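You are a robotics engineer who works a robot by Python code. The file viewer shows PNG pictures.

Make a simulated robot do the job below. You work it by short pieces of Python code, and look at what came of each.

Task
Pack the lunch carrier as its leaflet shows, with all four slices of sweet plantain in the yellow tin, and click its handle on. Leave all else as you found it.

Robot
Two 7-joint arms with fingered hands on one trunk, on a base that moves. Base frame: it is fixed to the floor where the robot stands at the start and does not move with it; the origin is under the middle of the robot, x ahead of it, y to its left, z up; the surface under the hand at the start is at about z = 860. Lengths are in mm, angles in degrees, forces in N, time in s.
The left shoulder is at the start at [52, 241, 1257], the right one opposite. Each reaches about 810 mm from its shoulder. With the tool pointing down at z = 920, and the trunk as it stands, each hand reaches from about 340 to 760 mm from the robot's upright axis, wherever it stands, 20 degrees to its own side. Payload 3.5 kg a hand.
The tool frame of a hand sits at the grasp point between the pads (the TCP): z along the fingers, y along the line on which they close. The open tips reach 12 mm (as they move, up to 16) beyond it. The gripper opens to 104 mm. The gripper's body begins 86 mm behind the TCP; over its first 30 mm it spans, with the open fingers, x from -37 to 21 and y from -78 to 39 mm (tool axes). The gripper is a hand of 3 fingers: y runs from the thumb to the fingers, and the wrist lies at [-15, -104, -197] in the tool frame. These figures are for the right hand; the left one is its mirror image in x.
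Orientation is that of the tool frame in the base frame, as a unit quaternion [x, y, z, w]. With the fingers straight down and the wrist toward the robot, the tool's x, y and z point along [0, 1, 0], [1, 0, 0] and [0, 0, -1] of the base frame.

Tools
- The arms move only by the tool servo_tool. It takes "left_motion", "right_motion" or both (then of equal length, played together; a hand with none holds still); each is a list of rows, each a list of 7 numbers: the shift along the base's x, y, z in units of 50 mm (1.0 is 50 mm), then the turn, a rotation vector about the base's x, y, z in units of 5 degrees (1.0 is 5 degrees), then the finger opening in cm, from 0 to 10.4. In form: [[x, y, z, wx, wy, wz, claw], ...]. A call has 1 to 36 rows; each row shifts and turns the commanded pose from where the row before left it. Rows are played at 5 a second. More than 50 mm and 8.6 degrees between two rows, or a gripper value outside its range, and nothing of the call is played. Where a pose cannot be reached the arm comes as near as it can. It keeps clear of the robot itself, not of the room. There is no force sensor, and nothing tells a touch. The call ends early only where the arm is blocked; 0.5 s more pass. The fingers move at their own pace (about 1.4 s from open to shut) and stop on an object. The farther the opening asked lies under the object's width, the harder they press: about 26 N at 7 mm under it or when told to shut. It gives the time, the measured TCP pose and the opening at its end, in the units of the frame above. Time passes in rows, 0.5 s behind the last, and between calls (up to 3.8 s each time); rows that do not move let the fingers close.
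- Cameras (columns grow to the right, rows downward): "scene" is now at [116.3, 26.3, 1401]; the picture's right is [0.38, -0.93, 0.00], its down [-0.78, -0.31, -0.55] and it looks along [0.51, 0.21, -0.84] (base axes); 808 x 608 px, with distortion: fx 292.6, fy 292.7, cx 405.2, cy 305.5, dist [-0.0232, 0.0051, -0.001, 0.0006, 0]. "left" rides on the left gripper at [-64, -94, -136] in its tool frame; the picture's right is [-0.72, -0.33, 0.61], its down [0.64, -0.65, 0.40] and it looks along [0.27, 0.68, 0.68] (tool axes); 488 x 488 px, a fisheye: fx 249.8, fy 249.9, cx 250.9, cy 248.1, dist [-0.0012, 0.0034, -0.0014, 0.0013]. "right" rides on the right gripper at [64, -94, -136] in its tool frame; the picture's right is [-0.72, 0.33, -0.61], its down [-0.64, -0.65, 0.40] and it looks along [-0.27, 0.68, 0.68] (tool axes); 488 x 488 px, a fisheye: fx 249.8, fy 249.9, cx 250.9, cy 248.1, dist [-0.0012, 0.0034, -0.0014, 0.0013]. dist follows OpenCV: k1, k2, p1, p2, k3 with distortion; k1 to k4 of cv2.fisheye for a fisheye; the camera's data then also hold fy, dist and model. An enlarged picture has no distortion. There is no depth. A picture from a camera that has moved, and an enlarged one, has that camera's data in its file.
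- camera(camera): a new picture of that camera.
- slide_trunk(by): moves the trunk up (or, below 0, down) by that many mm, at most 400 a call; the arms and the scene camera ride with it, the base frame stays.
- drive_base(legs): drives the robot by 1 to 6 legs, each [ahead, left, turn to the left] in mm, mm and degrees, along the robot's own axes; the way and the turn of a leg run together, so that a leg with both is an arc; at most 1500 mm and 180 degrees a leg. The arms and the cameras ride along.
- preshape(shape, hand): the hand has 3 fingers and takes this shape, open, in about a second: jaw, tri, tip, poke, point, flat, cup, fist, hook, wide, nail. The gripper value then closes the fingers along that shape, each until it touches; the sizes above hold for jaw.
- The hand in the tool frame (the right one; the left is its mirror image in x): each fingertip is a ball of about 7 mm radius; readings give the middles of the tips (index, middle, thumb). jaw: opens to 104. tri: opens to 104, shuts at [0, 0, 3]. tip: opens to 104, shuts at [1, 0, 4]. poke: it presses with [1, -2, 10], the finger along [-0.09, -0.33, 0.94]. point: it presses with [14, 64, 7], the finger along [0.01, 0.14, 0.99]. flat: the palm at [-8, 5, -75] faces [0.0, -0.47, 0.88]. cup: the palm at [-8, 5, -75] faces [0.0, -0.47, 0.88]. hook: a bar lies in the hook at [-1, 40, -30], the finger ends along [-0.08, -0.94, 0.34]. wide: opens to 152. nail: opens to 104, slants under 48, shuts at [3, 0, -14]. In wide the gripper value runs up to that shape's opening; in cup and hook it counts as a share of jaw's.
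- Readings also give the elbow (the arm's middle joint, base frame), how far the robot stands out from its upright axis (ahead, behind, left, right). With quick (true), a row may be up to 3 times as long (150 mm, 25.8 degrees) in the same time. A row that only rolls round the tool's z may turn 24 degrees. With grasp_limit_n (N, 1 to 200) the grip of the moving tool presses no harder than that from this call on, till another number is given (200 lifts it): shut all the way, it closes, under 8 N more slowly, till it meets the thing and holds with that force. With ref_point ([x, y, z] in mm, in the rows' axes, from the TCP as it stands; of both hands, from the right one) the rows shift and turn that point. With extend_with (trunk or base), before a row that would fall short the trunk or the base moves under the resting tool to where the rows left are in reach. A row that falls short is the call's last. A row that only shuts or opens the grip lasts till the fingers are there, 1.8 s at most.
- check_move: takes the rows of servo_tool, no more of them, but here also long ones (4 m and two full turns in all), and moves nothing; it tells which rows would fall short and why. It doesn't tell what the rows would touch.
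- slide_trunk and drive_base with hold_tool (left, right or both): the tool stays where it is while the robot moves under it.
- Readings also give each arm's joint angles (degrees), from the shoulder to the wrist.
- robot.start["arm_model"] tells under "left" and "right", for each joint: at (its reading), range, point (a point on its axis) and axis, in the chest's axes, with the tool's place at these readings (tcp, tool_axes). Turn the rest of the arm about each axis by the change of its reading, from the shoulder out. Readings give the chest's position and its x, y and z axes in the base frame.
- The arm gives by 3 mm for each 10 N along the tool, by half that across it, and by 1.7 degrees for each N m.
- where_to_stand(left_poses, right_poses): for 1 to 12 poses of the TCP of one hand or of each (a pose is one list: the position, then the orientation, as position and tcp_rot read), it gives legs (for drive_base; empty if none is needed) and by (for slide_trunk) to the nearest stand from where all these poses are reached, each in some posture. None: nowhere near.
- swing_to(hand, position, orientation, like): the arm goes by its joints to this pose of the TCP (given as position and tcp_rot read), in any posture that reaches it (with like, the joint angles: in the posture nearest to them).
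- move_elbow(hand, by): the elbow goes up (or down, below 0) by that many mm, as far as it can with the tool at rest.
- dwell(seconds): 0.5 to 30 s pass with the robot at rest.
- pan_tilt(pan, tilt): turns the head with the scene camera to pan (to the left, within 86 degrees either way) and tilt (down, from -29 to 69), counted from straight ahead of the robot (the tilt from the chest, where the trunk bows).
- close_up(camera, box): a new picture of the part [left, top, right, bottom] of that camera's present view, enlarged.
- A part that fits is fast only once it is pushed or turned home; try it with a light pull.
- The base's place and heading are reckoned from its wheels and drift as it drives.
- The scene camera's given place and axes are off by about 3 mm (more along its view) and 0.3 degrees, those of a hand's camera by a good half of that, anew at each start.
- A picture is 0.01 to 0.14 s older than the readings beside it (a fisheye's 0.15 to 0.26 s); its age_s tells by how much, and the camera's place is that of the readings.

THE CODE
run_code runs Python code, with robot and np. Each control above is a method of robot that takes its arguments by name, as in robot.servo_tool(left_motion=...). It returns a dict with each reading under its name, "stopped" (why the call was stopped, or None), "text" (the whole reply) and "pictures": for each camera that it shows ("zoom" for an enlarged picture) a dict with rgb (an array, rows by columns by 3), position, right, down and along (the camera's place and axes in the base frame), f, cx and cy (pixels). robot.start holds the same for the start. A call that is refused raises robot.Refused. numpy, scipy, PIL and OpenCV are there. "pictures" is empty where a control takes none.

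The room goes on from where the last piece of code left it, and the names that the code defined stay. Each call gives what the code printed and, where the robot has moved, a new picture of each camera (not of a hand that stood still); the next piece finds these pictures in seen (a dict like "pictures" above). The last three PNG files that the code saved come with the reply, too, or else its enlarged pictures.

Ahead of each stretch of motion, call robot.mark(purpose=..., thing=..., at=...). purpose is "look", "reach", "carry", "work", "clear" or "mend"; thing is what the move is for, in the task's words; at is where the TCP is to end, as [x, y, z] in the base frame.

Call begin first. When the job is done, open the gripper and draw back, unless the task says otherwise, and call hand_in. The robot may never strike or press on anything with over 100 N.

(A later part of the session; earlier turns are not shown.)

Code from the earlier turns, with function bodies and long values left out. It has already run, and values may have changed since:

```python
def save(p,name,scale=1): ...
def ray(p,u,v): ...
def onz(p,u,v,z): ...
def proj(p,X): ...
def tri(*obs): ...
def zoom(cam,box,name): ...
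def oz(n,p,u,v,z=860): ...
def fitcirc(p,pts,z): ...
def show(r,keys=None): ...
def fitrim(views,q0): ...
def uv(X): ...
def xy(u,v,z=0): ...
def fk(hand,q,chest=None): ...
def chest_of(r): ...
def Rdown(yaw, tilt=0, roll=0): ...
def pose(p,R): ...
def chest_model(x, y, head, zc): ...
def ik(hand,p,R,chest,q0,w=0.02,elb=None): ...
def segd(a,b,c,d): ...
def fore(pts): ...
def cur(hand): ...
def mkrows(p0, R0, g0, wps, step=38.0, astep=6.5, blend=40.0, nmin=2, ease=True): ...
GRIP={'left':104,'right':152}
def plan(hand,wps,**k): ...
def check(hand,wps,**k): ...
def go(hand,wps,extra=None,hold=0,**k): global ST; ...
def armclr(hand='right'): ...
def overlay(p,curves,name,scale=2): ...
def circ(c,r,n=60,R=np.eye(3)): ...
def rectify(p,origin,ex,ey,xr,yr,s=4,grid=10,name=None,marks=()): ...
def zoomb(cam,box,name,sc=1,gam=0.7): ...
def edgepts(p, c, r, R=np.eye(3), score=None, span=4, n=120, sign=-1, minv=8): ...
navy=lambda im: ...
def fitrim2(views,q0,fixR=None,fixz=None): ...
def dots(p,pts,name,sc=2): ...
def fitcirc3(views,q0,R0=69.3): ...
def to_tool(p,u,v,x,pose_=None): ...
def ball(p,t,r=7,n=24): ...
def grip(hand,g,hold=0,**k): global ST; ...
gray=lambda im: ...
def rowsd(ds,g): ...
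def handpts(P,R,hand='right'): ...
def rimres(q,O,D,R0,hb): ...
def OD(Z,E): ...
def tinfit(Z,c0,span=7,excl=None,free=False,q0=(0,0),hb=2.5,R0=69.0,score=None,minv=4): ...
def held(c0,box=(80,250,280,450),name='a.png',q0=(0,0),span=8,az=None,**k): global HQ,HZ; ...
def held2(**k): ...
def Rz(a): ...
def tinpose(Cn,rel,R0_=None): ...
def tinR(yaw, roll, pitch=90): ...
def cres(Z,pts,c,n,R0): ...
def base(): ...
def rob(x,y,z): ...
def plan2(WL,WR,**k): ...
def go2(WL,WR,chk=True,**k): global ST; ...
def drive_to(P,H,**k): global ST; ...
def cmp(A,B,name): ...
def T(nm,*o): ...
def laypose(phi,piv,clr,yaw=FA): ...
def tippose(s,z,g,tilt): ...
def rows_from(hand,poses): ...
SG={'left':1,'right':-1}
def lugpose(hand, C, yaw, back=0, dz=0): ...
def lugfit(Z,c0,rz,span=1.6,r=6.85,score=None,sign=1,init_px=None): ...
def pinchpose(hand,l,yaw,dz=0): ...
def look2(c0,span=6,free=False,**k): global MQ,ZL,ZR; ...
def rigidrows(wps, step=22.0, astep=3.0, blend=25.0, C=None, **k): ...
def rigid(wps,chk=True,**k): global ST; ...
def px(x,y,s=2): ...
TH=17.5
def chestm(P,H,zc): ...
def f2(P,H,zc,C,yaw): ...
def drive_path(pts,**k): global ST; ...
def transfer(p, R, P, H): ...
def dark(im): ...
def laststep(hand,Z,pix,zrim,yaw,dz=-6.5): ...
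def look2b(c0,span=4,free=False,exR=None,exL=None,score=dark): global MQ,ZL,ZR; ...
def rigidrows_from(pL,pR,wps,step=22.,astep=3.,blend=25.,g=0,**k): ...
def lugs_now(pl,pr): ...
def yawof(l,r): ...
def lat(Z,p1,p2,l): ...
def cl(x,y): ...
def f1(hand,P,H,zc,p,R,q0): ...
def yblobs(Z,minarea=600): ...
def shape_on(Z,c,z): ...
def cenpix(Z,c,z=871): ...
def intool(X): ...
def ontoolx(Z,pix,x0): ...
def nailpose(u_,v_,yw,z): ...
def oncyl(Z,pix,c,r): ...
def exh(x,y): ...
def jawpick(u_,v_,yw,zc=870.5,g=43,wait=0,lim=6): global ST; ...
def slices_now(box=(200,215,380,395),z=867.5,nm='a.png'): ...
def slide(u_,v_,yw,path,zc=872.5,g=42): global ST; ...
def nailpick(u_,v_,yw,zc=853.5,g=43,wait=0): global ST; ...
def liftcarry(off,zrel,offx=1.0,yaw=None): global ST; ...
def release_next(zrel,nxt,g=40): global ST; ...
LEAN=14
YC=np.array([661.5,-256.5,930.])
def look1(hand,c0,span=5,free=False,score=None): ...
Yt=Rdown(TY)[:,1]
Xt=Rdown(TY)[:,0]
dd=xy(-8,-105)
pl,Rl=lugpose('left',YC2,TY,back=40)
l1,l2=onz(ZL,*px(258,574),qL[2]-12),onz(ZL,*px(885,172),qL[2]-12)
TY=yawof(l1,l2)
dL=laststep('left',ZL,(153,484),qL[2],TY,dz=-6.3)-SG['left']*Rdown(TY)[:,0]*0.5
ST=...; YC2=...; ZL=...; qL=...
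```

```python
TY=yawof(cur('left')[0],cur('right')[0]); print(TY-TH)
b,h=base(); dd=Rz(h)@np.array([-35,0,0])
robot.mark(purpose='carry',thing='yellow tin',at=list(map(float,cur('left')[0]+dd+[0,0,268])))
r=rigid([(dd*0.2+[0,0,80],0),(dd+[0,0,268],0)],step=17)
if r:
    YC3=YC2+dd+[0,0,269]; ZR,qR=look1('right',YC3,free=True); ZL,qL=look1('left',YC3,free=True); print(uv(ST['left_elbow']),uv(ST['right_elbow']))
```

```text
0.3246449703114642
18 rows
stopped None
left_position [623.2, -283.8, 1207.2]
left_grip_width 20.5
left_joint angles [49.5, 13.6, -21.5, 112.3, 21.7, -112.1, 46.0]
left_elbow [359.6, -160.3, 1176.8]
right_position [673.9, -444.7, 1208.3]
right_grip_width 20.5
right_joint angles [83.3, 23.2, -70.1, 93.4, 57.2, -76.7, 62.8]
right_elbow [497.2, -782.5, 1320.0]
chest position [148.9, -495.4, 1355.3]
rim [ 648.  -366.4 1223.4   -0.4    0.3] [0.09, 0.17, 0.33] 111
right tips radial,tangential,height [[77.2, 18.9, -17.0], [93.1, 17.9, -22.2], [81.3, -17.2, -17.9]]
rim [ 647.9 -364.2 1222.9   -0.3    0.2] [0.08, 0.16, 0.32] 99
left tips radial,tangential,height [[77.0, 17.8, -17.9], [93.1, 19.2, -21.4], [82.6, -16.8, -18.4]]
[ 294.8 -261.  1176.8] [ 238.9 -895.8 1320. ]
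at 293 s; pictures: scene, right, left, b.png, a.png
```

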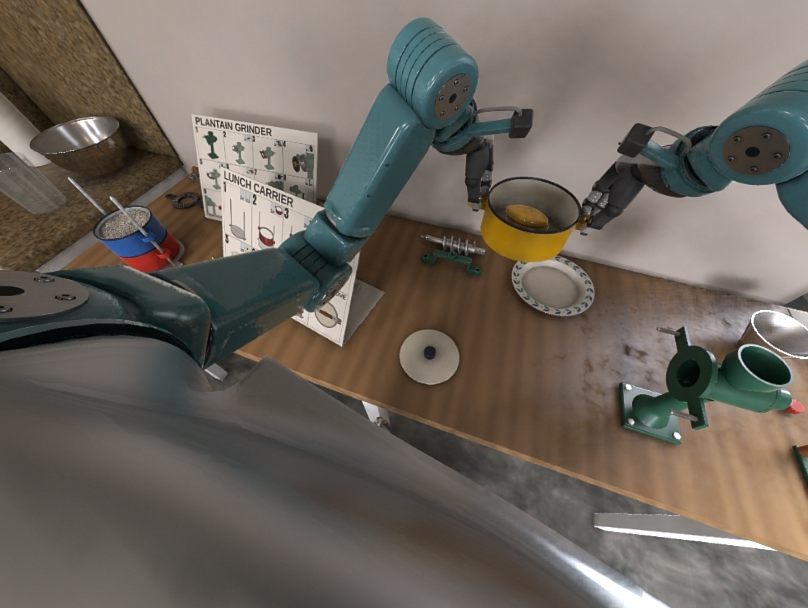

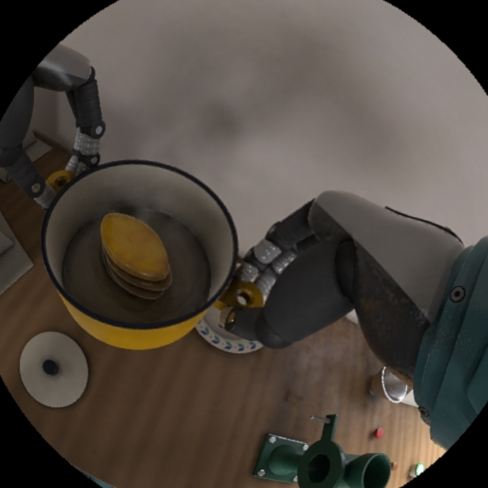

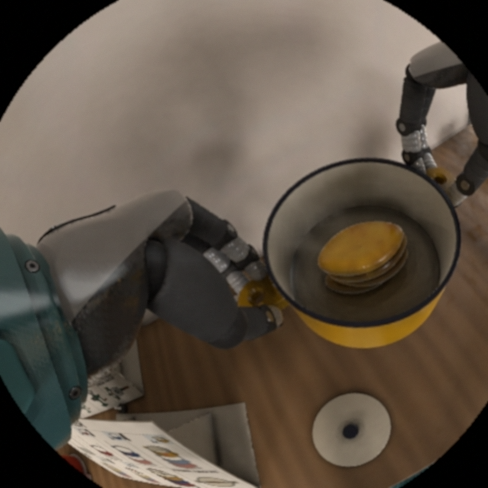

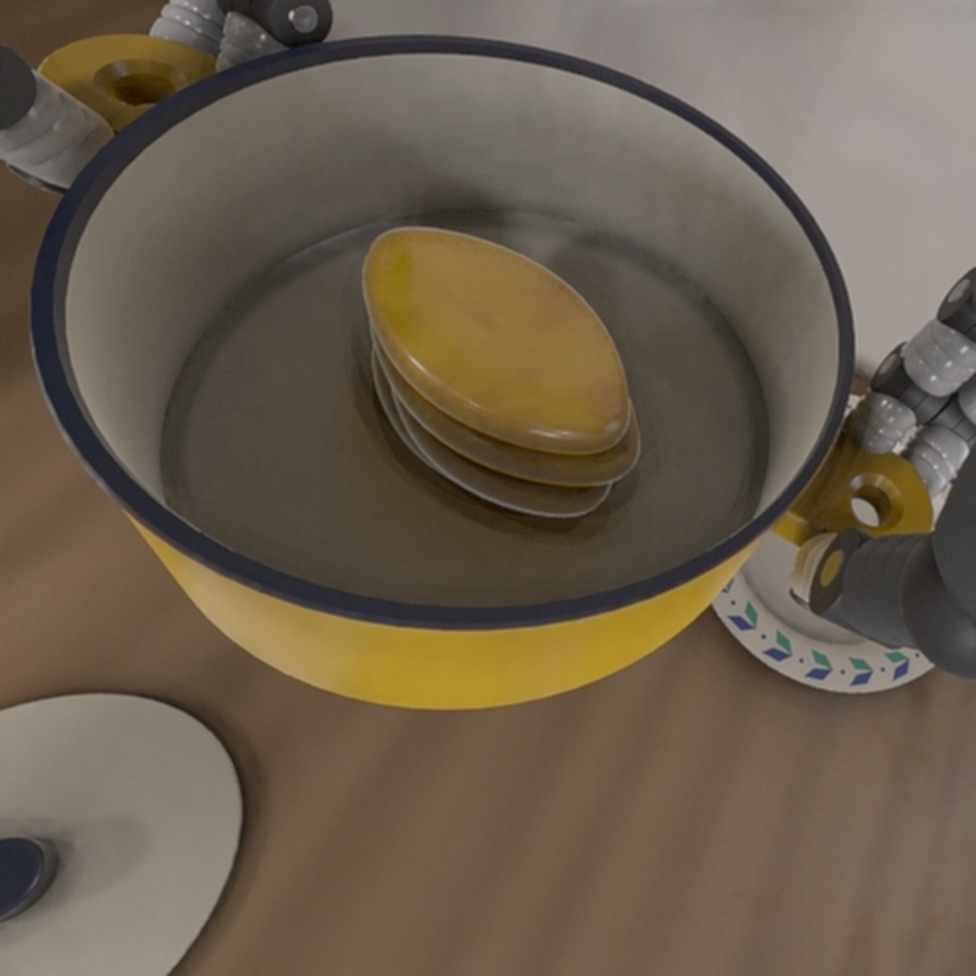

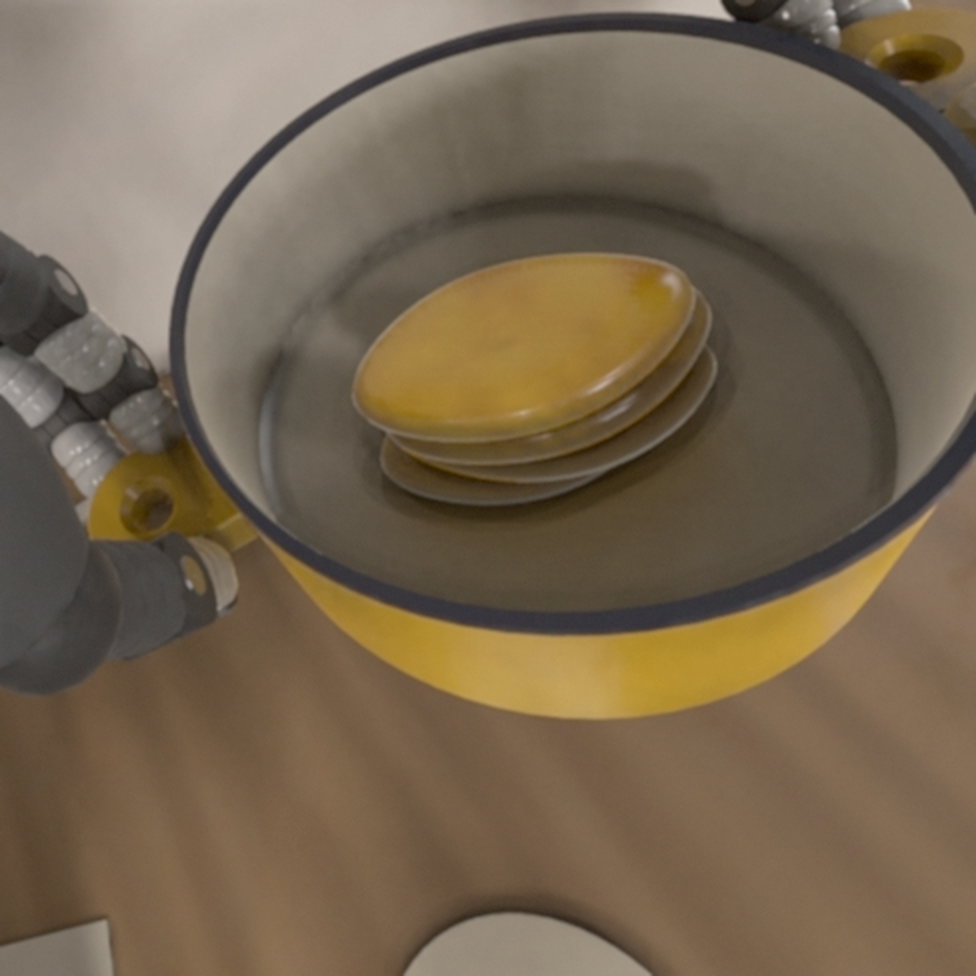

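```python
print('frame by scene',uv(onz(seen['scene'],122,222,1005)))
b,h=base(); Cn=np.array([648,-365.3,0]); rel=Rz(-h)@(Cn-b); TY=yawof(cur('left')[0],cur('right')[0]); relyaw=TY-h; print(rel,relyaw)
FY=10.4; FC=xy(394,431)
HF=FY-relyaw; PF=FC-Rz(HF)@rel; print(uv(PF),HF-TH)
robot.mark(purpose='carry',thing='yellow tin',at=[231,613,1207.])
drive_path([(xy(-135,-330),h-1.5),(PF,HF)])
TY=base()[1]+relyaw; show(ST,['position','grip','joint ang'])
ZL=zoomb('left',[215,255,375,415],'a.png',2); ZR=zoomb('right',[115,255,275,415],'b.png',2)
```

```text
frame by scene [ 392.2  427.3 1005. ]
[530.4  60.1   0. ] 9.48977236583222
[-131.5  524.9    0. ] -16.589772365832218
legs [[-141.3, 162.4, -1.5], [-200.5, 831.4, -5.6]] stopped None base table [-118.   520.3] heading table -17.2 t 299.3
stopped None
left_position [241.9, 605.8, 1206.4]
left_grip_width 20.8
left_joint angles [49.5, 13.6, -21.5, 112.4, 21.8, -112.2, 46.0]
right_position [271.5, 440.7, 1207.9]
right_grip_width 20.5
right_joint angles [83.2, 23.2, -70.1, 93.4, 57.2, -76.6, 62.7]
chest position [-256.1, 460.7, 1356.9]
at 299 s; pictures: scene, right, left, a.png, b.png
```

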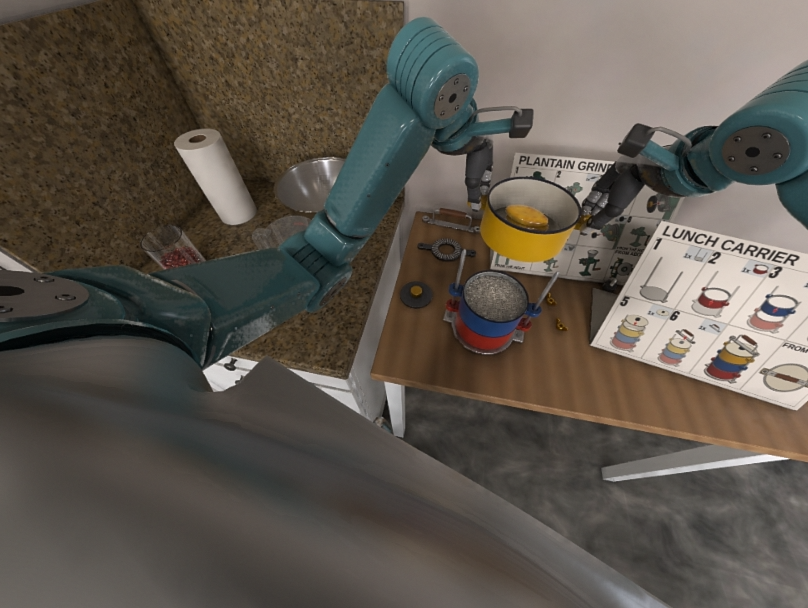

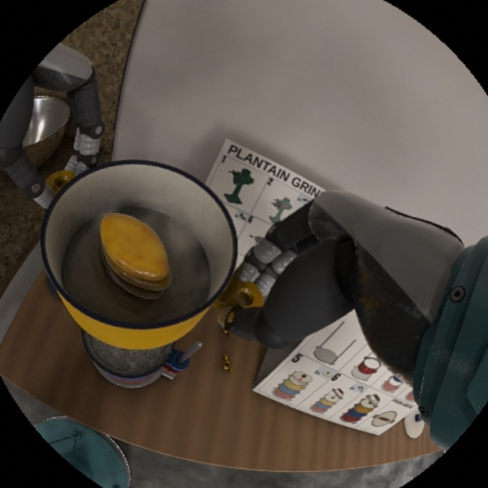

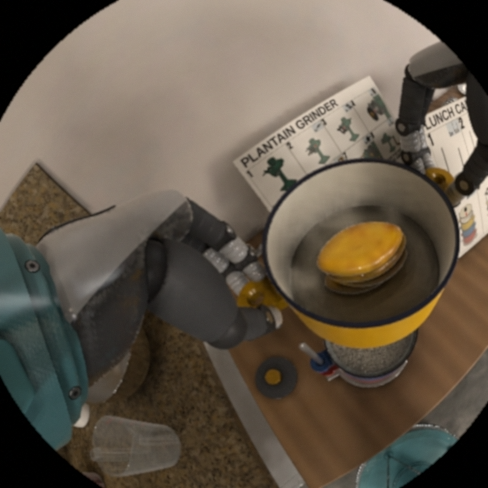

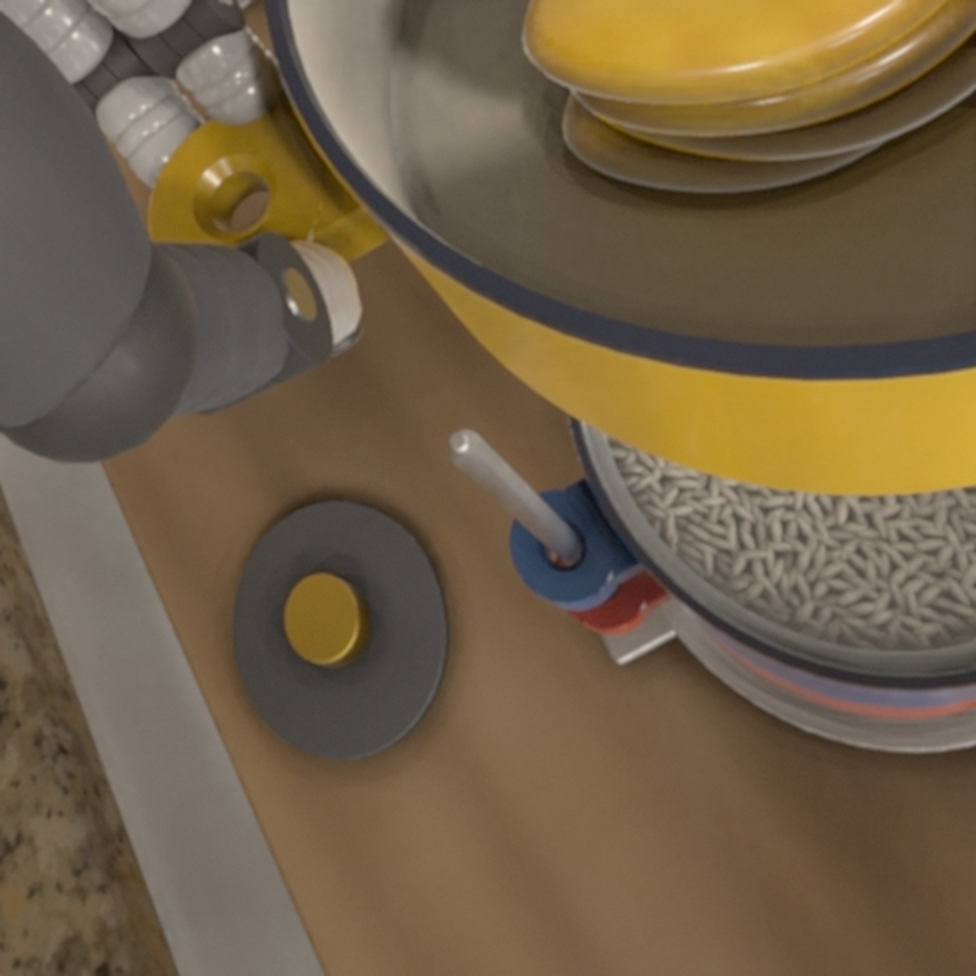

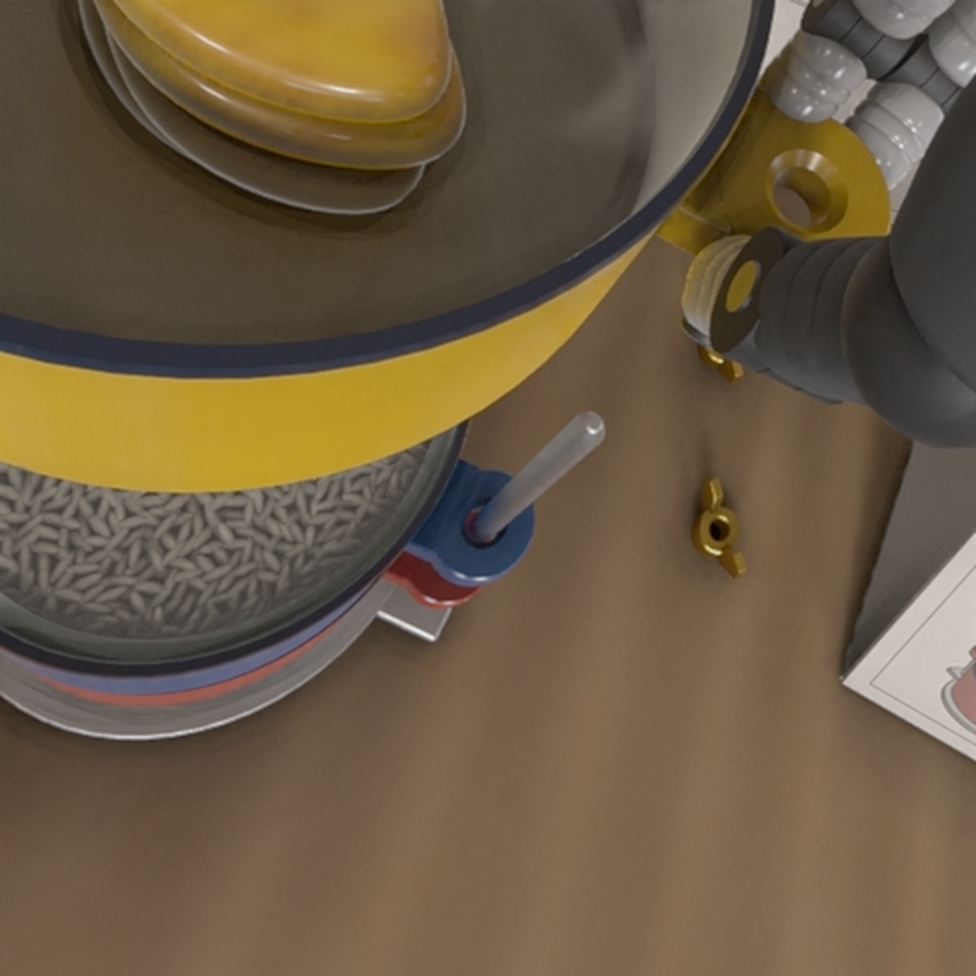

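```python
lL,lR=lugs_now((233,197),(807,190))
tL,tR=onz(ZL,*px(461,442),1101),onz(ZR,*px(594,426),1101)
bL,bR=onz(ZL,*px(567,549),987),onz(ZR,*px(485,526),987)
print('lugs',lL,lR,np.linalg.norm(lL-lR)); print('tips',tL,tR,np.linalg.norm(tL-tR)); print('blue lug',bL,bR)
print('need',tL-lL,tR-lR,yawof(tL,tR),yawof(lL,lR))
dd=(tL+tR-lL-lR)/2; dd[2]=0; dy=yawof(tL,tR)-yawof(lL,lR)
a,b=rigidrows([(dd+[0,0,-45],dy),(dd+[0,0,-165],dy)])
c=robot.check_move(left_motion=a,right_motion=b); print(c['text'].split('\n')[0])
if 'every row is in reach' in c['text'] and np.linalg.norm(dd)<40:
    robot.mark(purpose='carry',thing='yellow tin',at=[float(tL[0]),float(tL[1]),1160.])
    r=rigid([(dd+[0,0,-45],dy)],step=14,astep=2.2,chk=False); TY+=dy
    ZL=zoomb('left',[225,265,345,385],'a.png',2); ZR=zoomb('right',[150,265,270,385],'b.png',2)
```

```text
lugs [ 240.8  608.2 1209.4] [ 268.8  438.9 1210.9] 171.62614128480763
tips [ 230.   605.6 1101. ] [ 259.9  436.2 1101. ] 172.06093446304666
blue lug [228.1 606.3 987. ] [258.2 436.6 987. ]
need [ -10.7   -2.6 -108.4] [  -8.9   -2.7 -109.9] 9.994190944197706 9.379272914941405
every row is in reach
5 rows
stopped None
left_position [232.7, 603.7, 1162.3]
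left_grip_width 20.8
left_joint angles [42.0, 14.8, -23.0, 115.3, 18.8, -107.5, 47.2]
left_elbow [-28.8, 767.4, 1147.7]
right_position [262.2, 437.6, 1162.9]
right_grip_width 20.4
right_joint angles [78.0, 25.1, -72.0, 96.3, 52.7, -73.2, 64.1]
right_elbow [43.3, 119.2, 1295.6]
chest position [-257.0, 462.1, 1356.4]
at 301 s; pictures: scene, right, left, a.png, b.png
```

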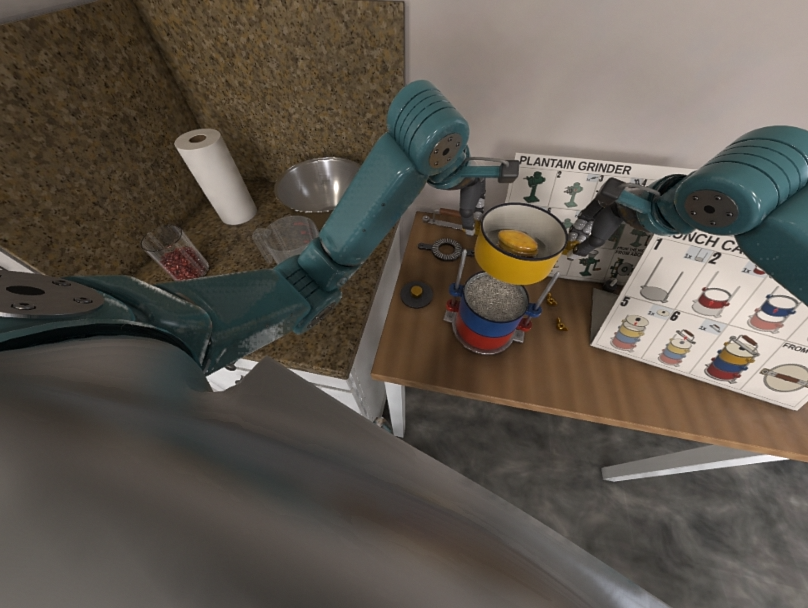

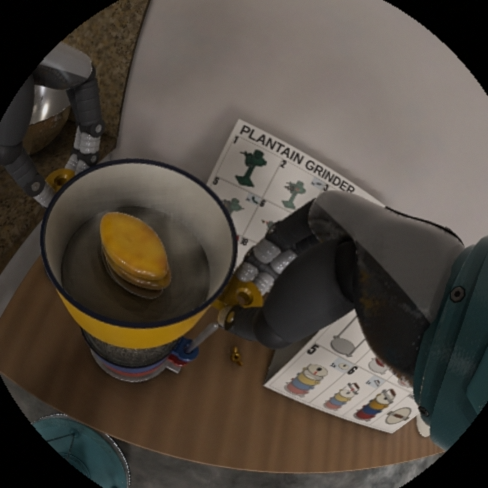

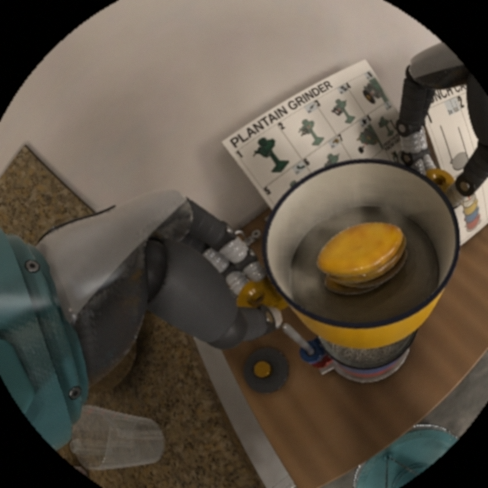

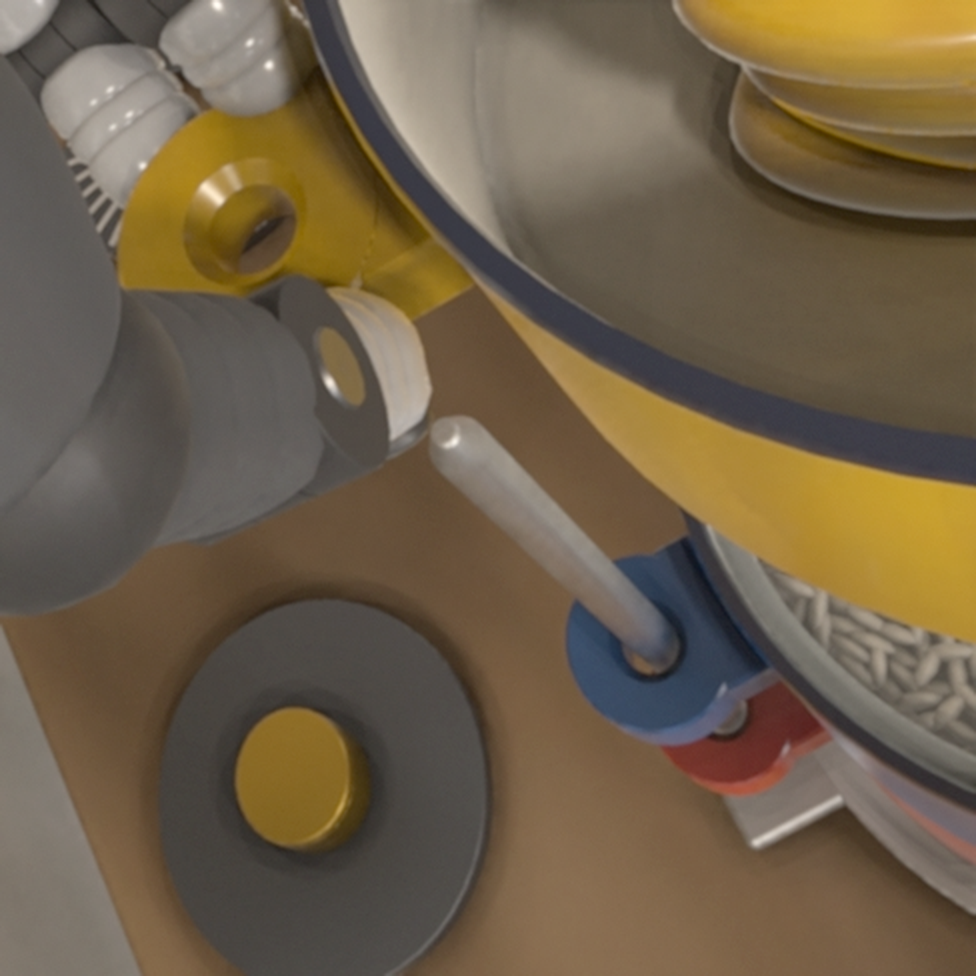

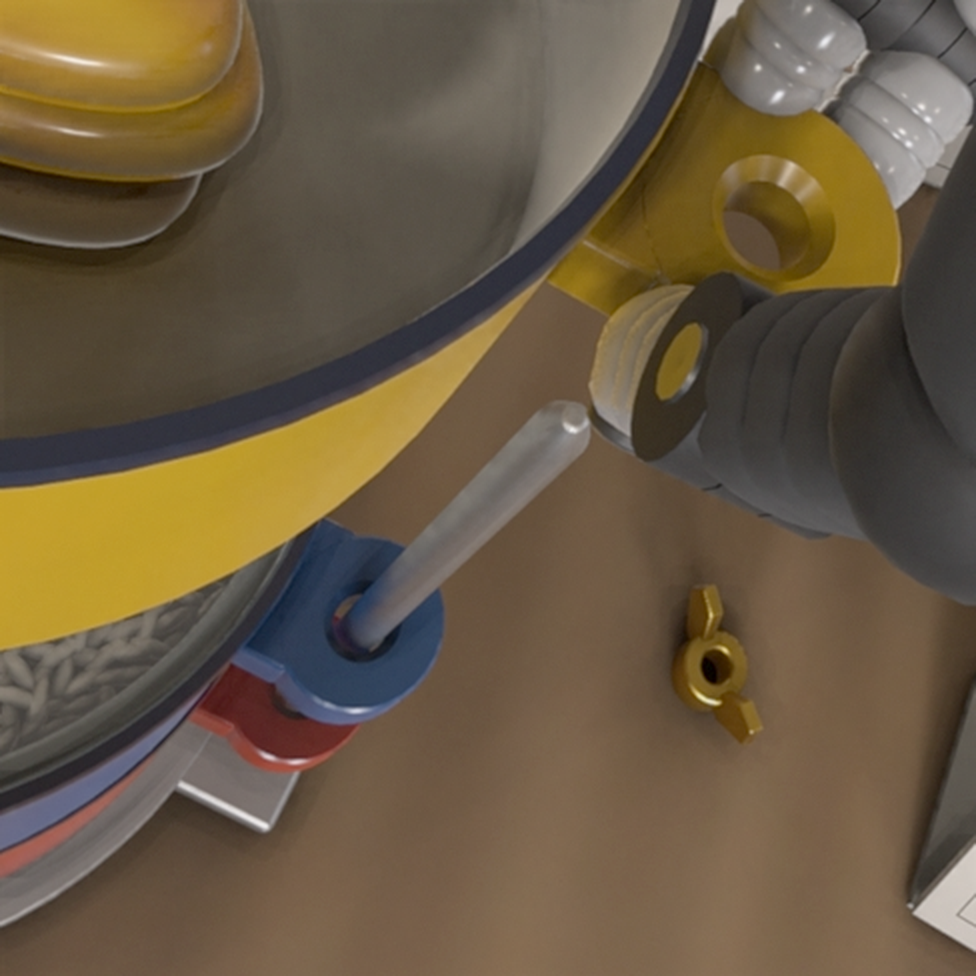

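```python
lL,lR=lugs_now((245,220),(773,217))
tL,tR=onz(ZL,*px(447,435),1101),onz(ZR,*px(573,419),1101)
bL,bR=onz(ZL,*px(655,643),987),onz(ZR,*px(366,625),987)
print('need tips',tL-lL,tR-lR,'need base',bL-lL,bR-lR)
dd=(tL+tR-lL-lR)/2*0.6+(bL+bR-lL-lR)/2*0.4; dd[2]=0; print(dd)
if np.linalg.norm(dd)<5:
    robot.mark(purpose='carry',thing='yellow tin',at=[float(tL[0]),float(tL[1]),1080.])
    a=rowsd([dd/2+[0,0,-8],dd/2+[0,0,-14],[0,0,-14],[0,0,-10],[0,0,-6],[0,0,-5],[0,0,-5],[0,0,-6],[0,0,-8],[0,0,-6]],0)
    ST=robot.servo_tool(left_motion=a,right_motion=a); show(ST,['position','grip'])
    ZL=zoomb('left',[225,265,335,375],'a.png',1.5); ZR=zoomb('right',[160,265,270,375],'b.png',1.5)
```

```text
need tips [ -1.9   0.4 -64.3] [ -0.3  -0.3 -64.9] need base [  -3.5    0.1 -178.3] [  -2.    -0.3 -178.9]
[-1.7 -0.   0. ]
stopped None
left_position [228.0, 603.7, 1080.1]
left_grip_width 20.8
right_position [260.0, 438.6, 1080.0]
right_grip_width 20.1
chest position [-257.1, 462.1, 1356.7]
at 303 s; pictures: scene, right, left, a.png, b.png
```

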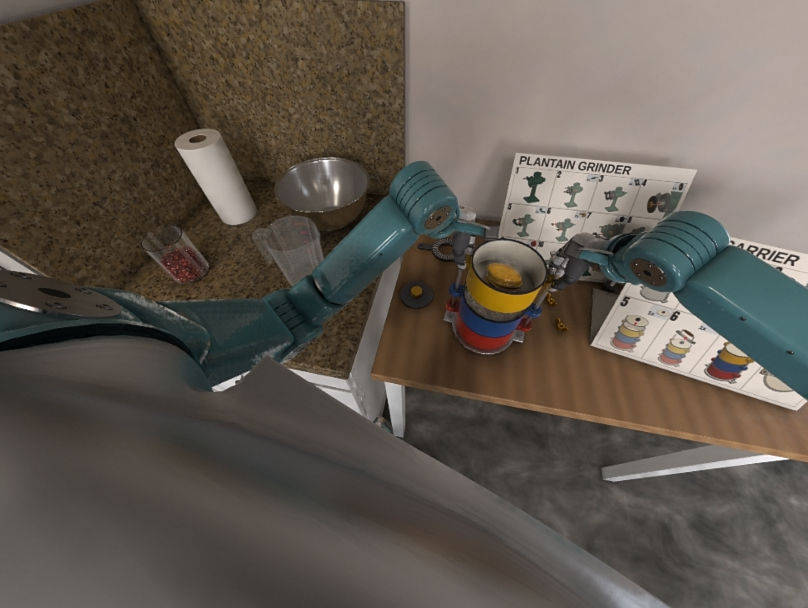

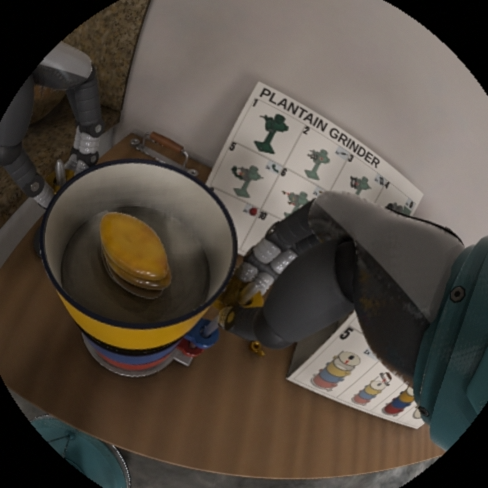

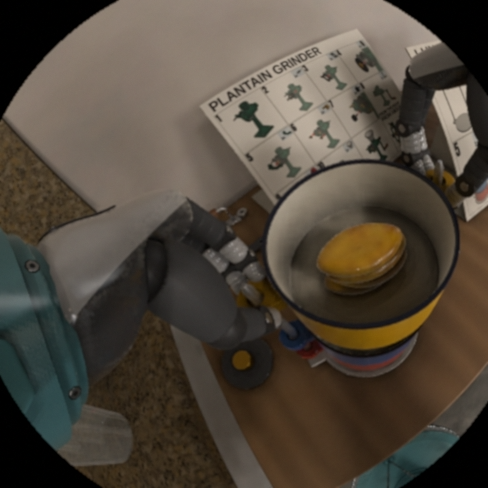

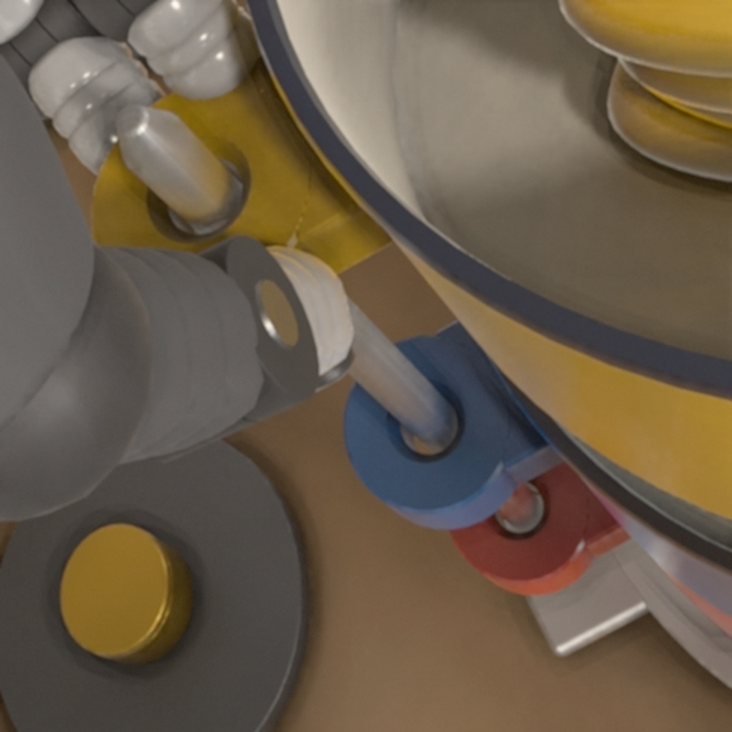

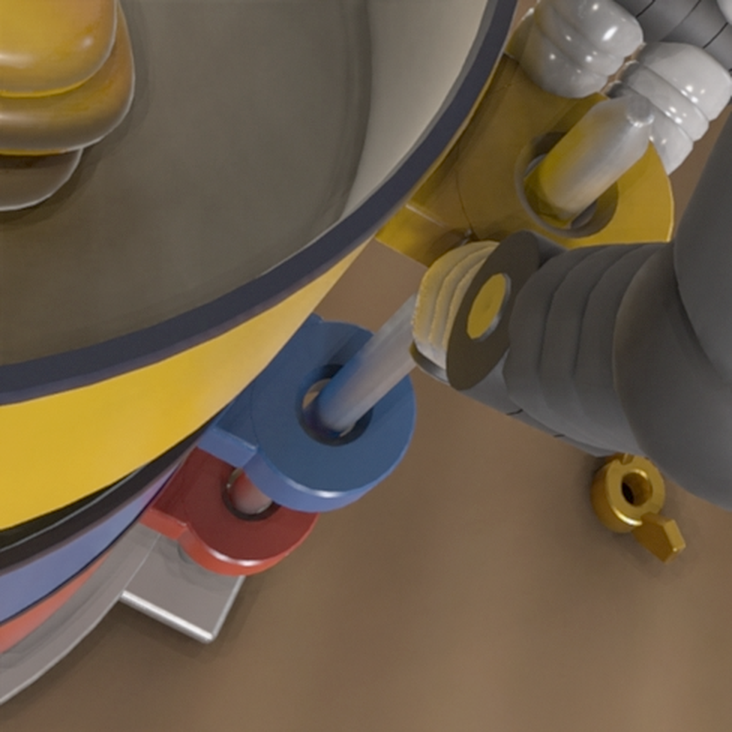

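```python
robot.mark(purpose='carry',thing='yellow tin',at=[228,604,1046.])
a=rowsd([[0,0,-z] for z in (6,10,9,5,3,1)],0)
ST=robot.servo_tool(left_motion=a,right_motion=a); show(ST,['position','grip'])
YF=np.array([244,521,1062.]); ZR,qR=look1('right',YF,free=True); ZL,qL=look1('left',YF,free=True)
ZS=zoomb('scene',[435,240,565,365],'c.png',1.2)
```

```text
stopped None
left_position [229.5, 603.9, 1047.7]
left_grip_width 20.8
right_position [260.6, 437.6, 1046.9]
right_grip_width 20.0
chest position [-257.0, 462.1, 1356.7]
rim [ 245.2  519.7 1061.5   -0.3    0. ] [0.07, 0.14, 0.43] 100
right tips radial,tangential,height [[78.2, 18.6, -16.5], [92.6, 18.4, -21.8], [82.5, -17.5, -17.4]]
rim [ 242.4  522.7 1062.9    0.     0.3] [0.1, 0.2, 0.28] 94
left tips radial,tangential,height [[76.6, 18.9, -18.4], [92.6, 20.1, -20.4], [82.4, -15.9, -18.7]]
at 305 s; pictures: scene, right, left, b.png, a.png, c.png
```

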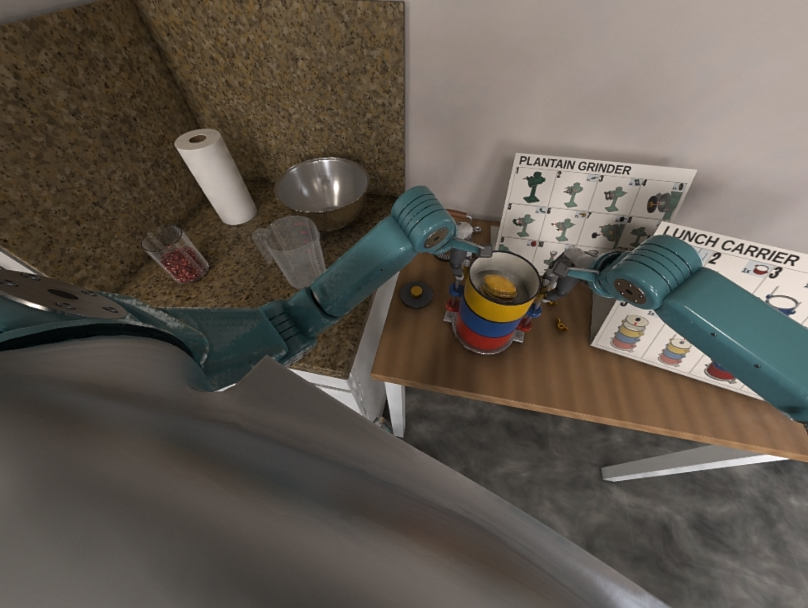

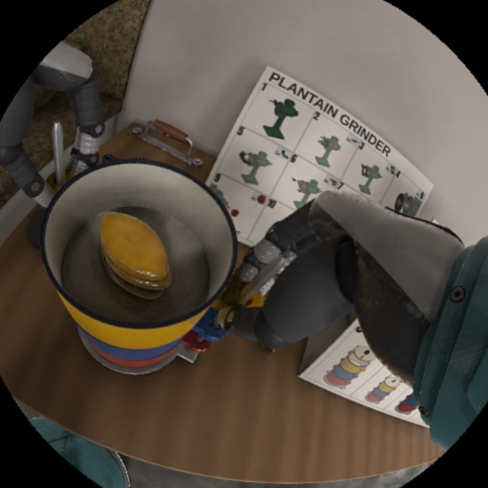

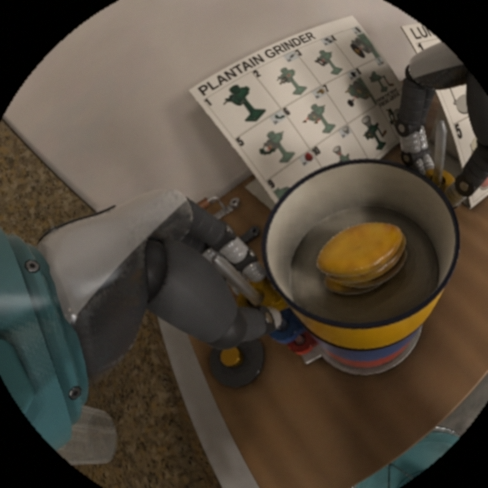

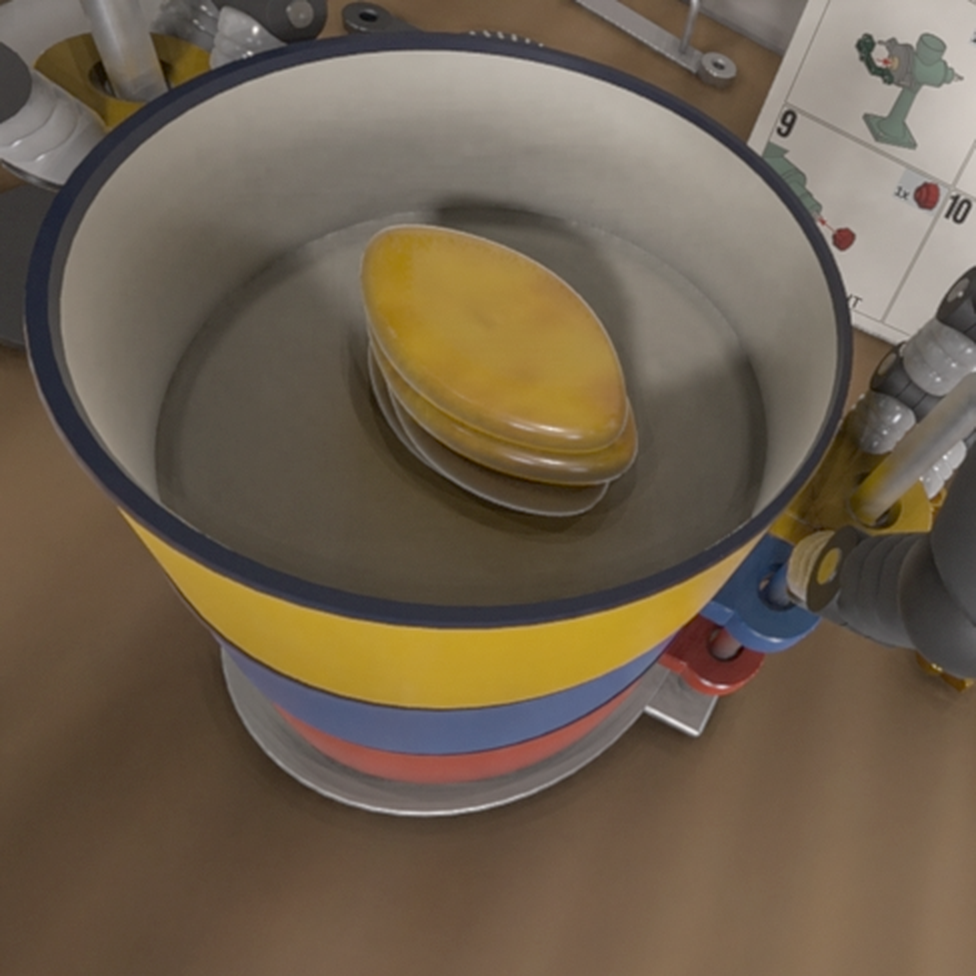

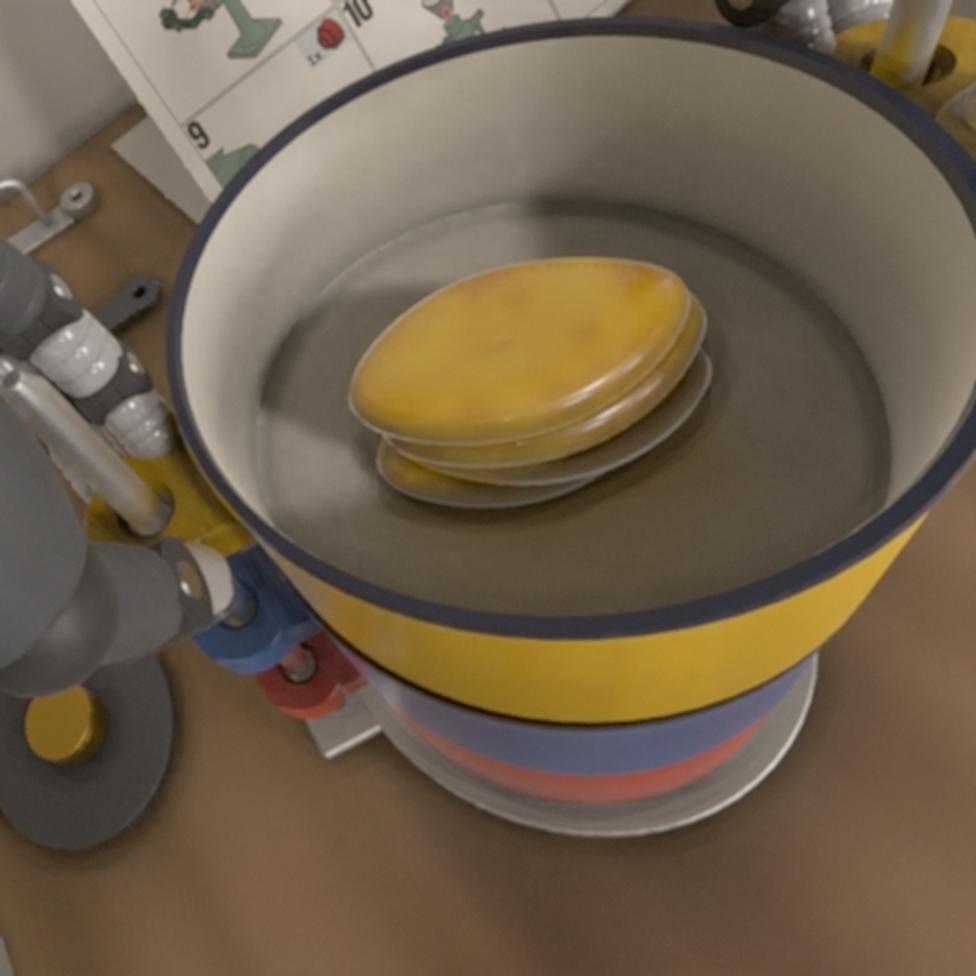

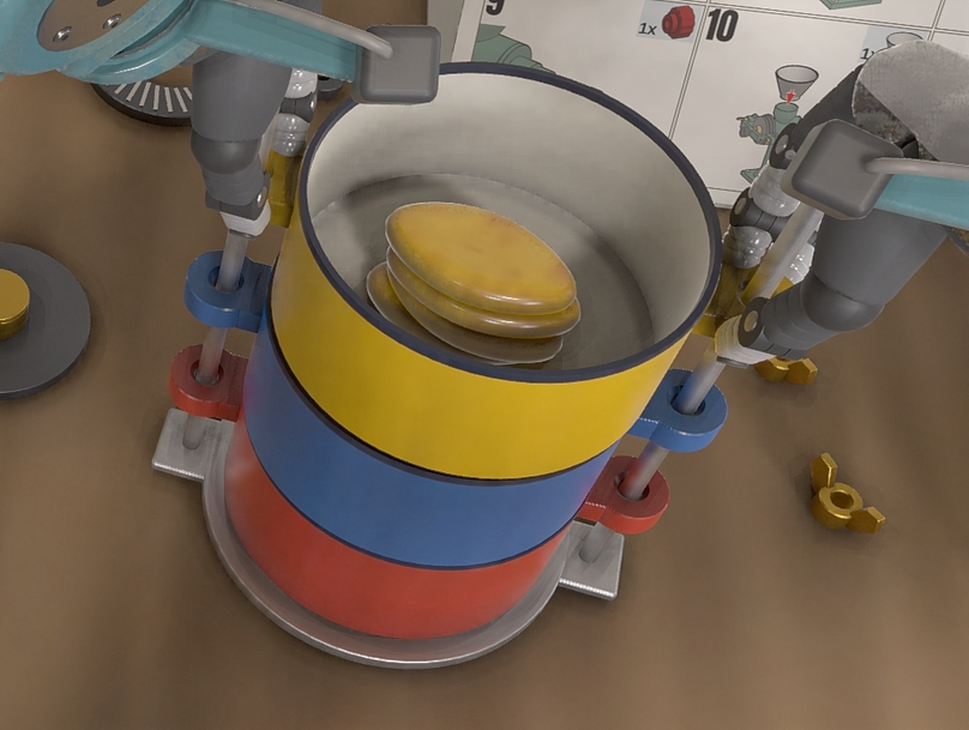

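```python
a=rowsd([[0,0,-2]],0)+rowsd([[0,0,0]],46)
ST=robot.servo_tool(left_motion=a,right_motion=a); GRIP['left']=GRIP['right']=46
ZR,qR=look1('right',YF,free=True); ZL,qL=look1('left',YF,free=True)
Xt=Rdown(TY)[:,0]; pL,RL=cur('left'); pR,RR=cur('right'); b,h=base()
oL=SG['left']*Xt; oR=SG['right']*Xt
WL=[(pL+oL*22+[0,0,35],RL,46),(pL+oL*38+[0,0,95],RL,46),(rob(520,235,1205),Rdown(h+10,28),44)]
WR=[(pR+oR*22+[0,0,35],RR,46),(pR+oR*50+[0,0,95],RR,46),(rob(515,-215,1175),Rdown(h+5),50)]
robot.mark(purpose='clear',thing='yellow tin',at=list(map(float,WR[-1][0])))
r=go2(WL,WR,blend=14,step=30)
if r and r['stopped'] is None:
    S51=r['pictures']['scene'] if 'scene' in r['pictures'] else None
    ZS=zoomb('scene',[435,240,565,365],'c.png',1.2)
```

```text
rim [ 245.2  519.  1060.1    0.2    0. ] [0.07, 0.12, 0.37] 103
right tips radial,tangential,height [[77.5, 30.8, -18.1], [94.1, 30.1, -22.3], [82.8, -29.8, -18.1]]
rim [ 242.6  521.4 1061.2    0.3    0. ] [0.11, 0.2, 0.32] 95
left tips radial,tangential,height [[75.8, 32.4, -17.6], [92.7, 31.5, -22.6], [81.8, -29.8, -18.5]]
stopped None t 309.7 chest [-256.4, 462.1, 1355.2]
left [ 250.3  697.3 1205. ] err [ 0.6 -1.5  0. ] [-0.  -0.   0.2] grip 45.3 [36.1, 30.2, -25.7, 128.5, 2.2, -93.2, 41.8] elbow [-67.1, 842.0, 1146.8]
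right [ 246.8  249.3 1177.2] err [-0.2  0.5  2.2] [0.2 0.  0.2] grip 48.7 [81.5, 50.3, -72.3, 109.6, 57.6, -77.9, 52.7] elbow [-24.6, 8.2, 1320.4]
at 310 s; pictures: scene, right, left, b.png, a.png, c.png
```

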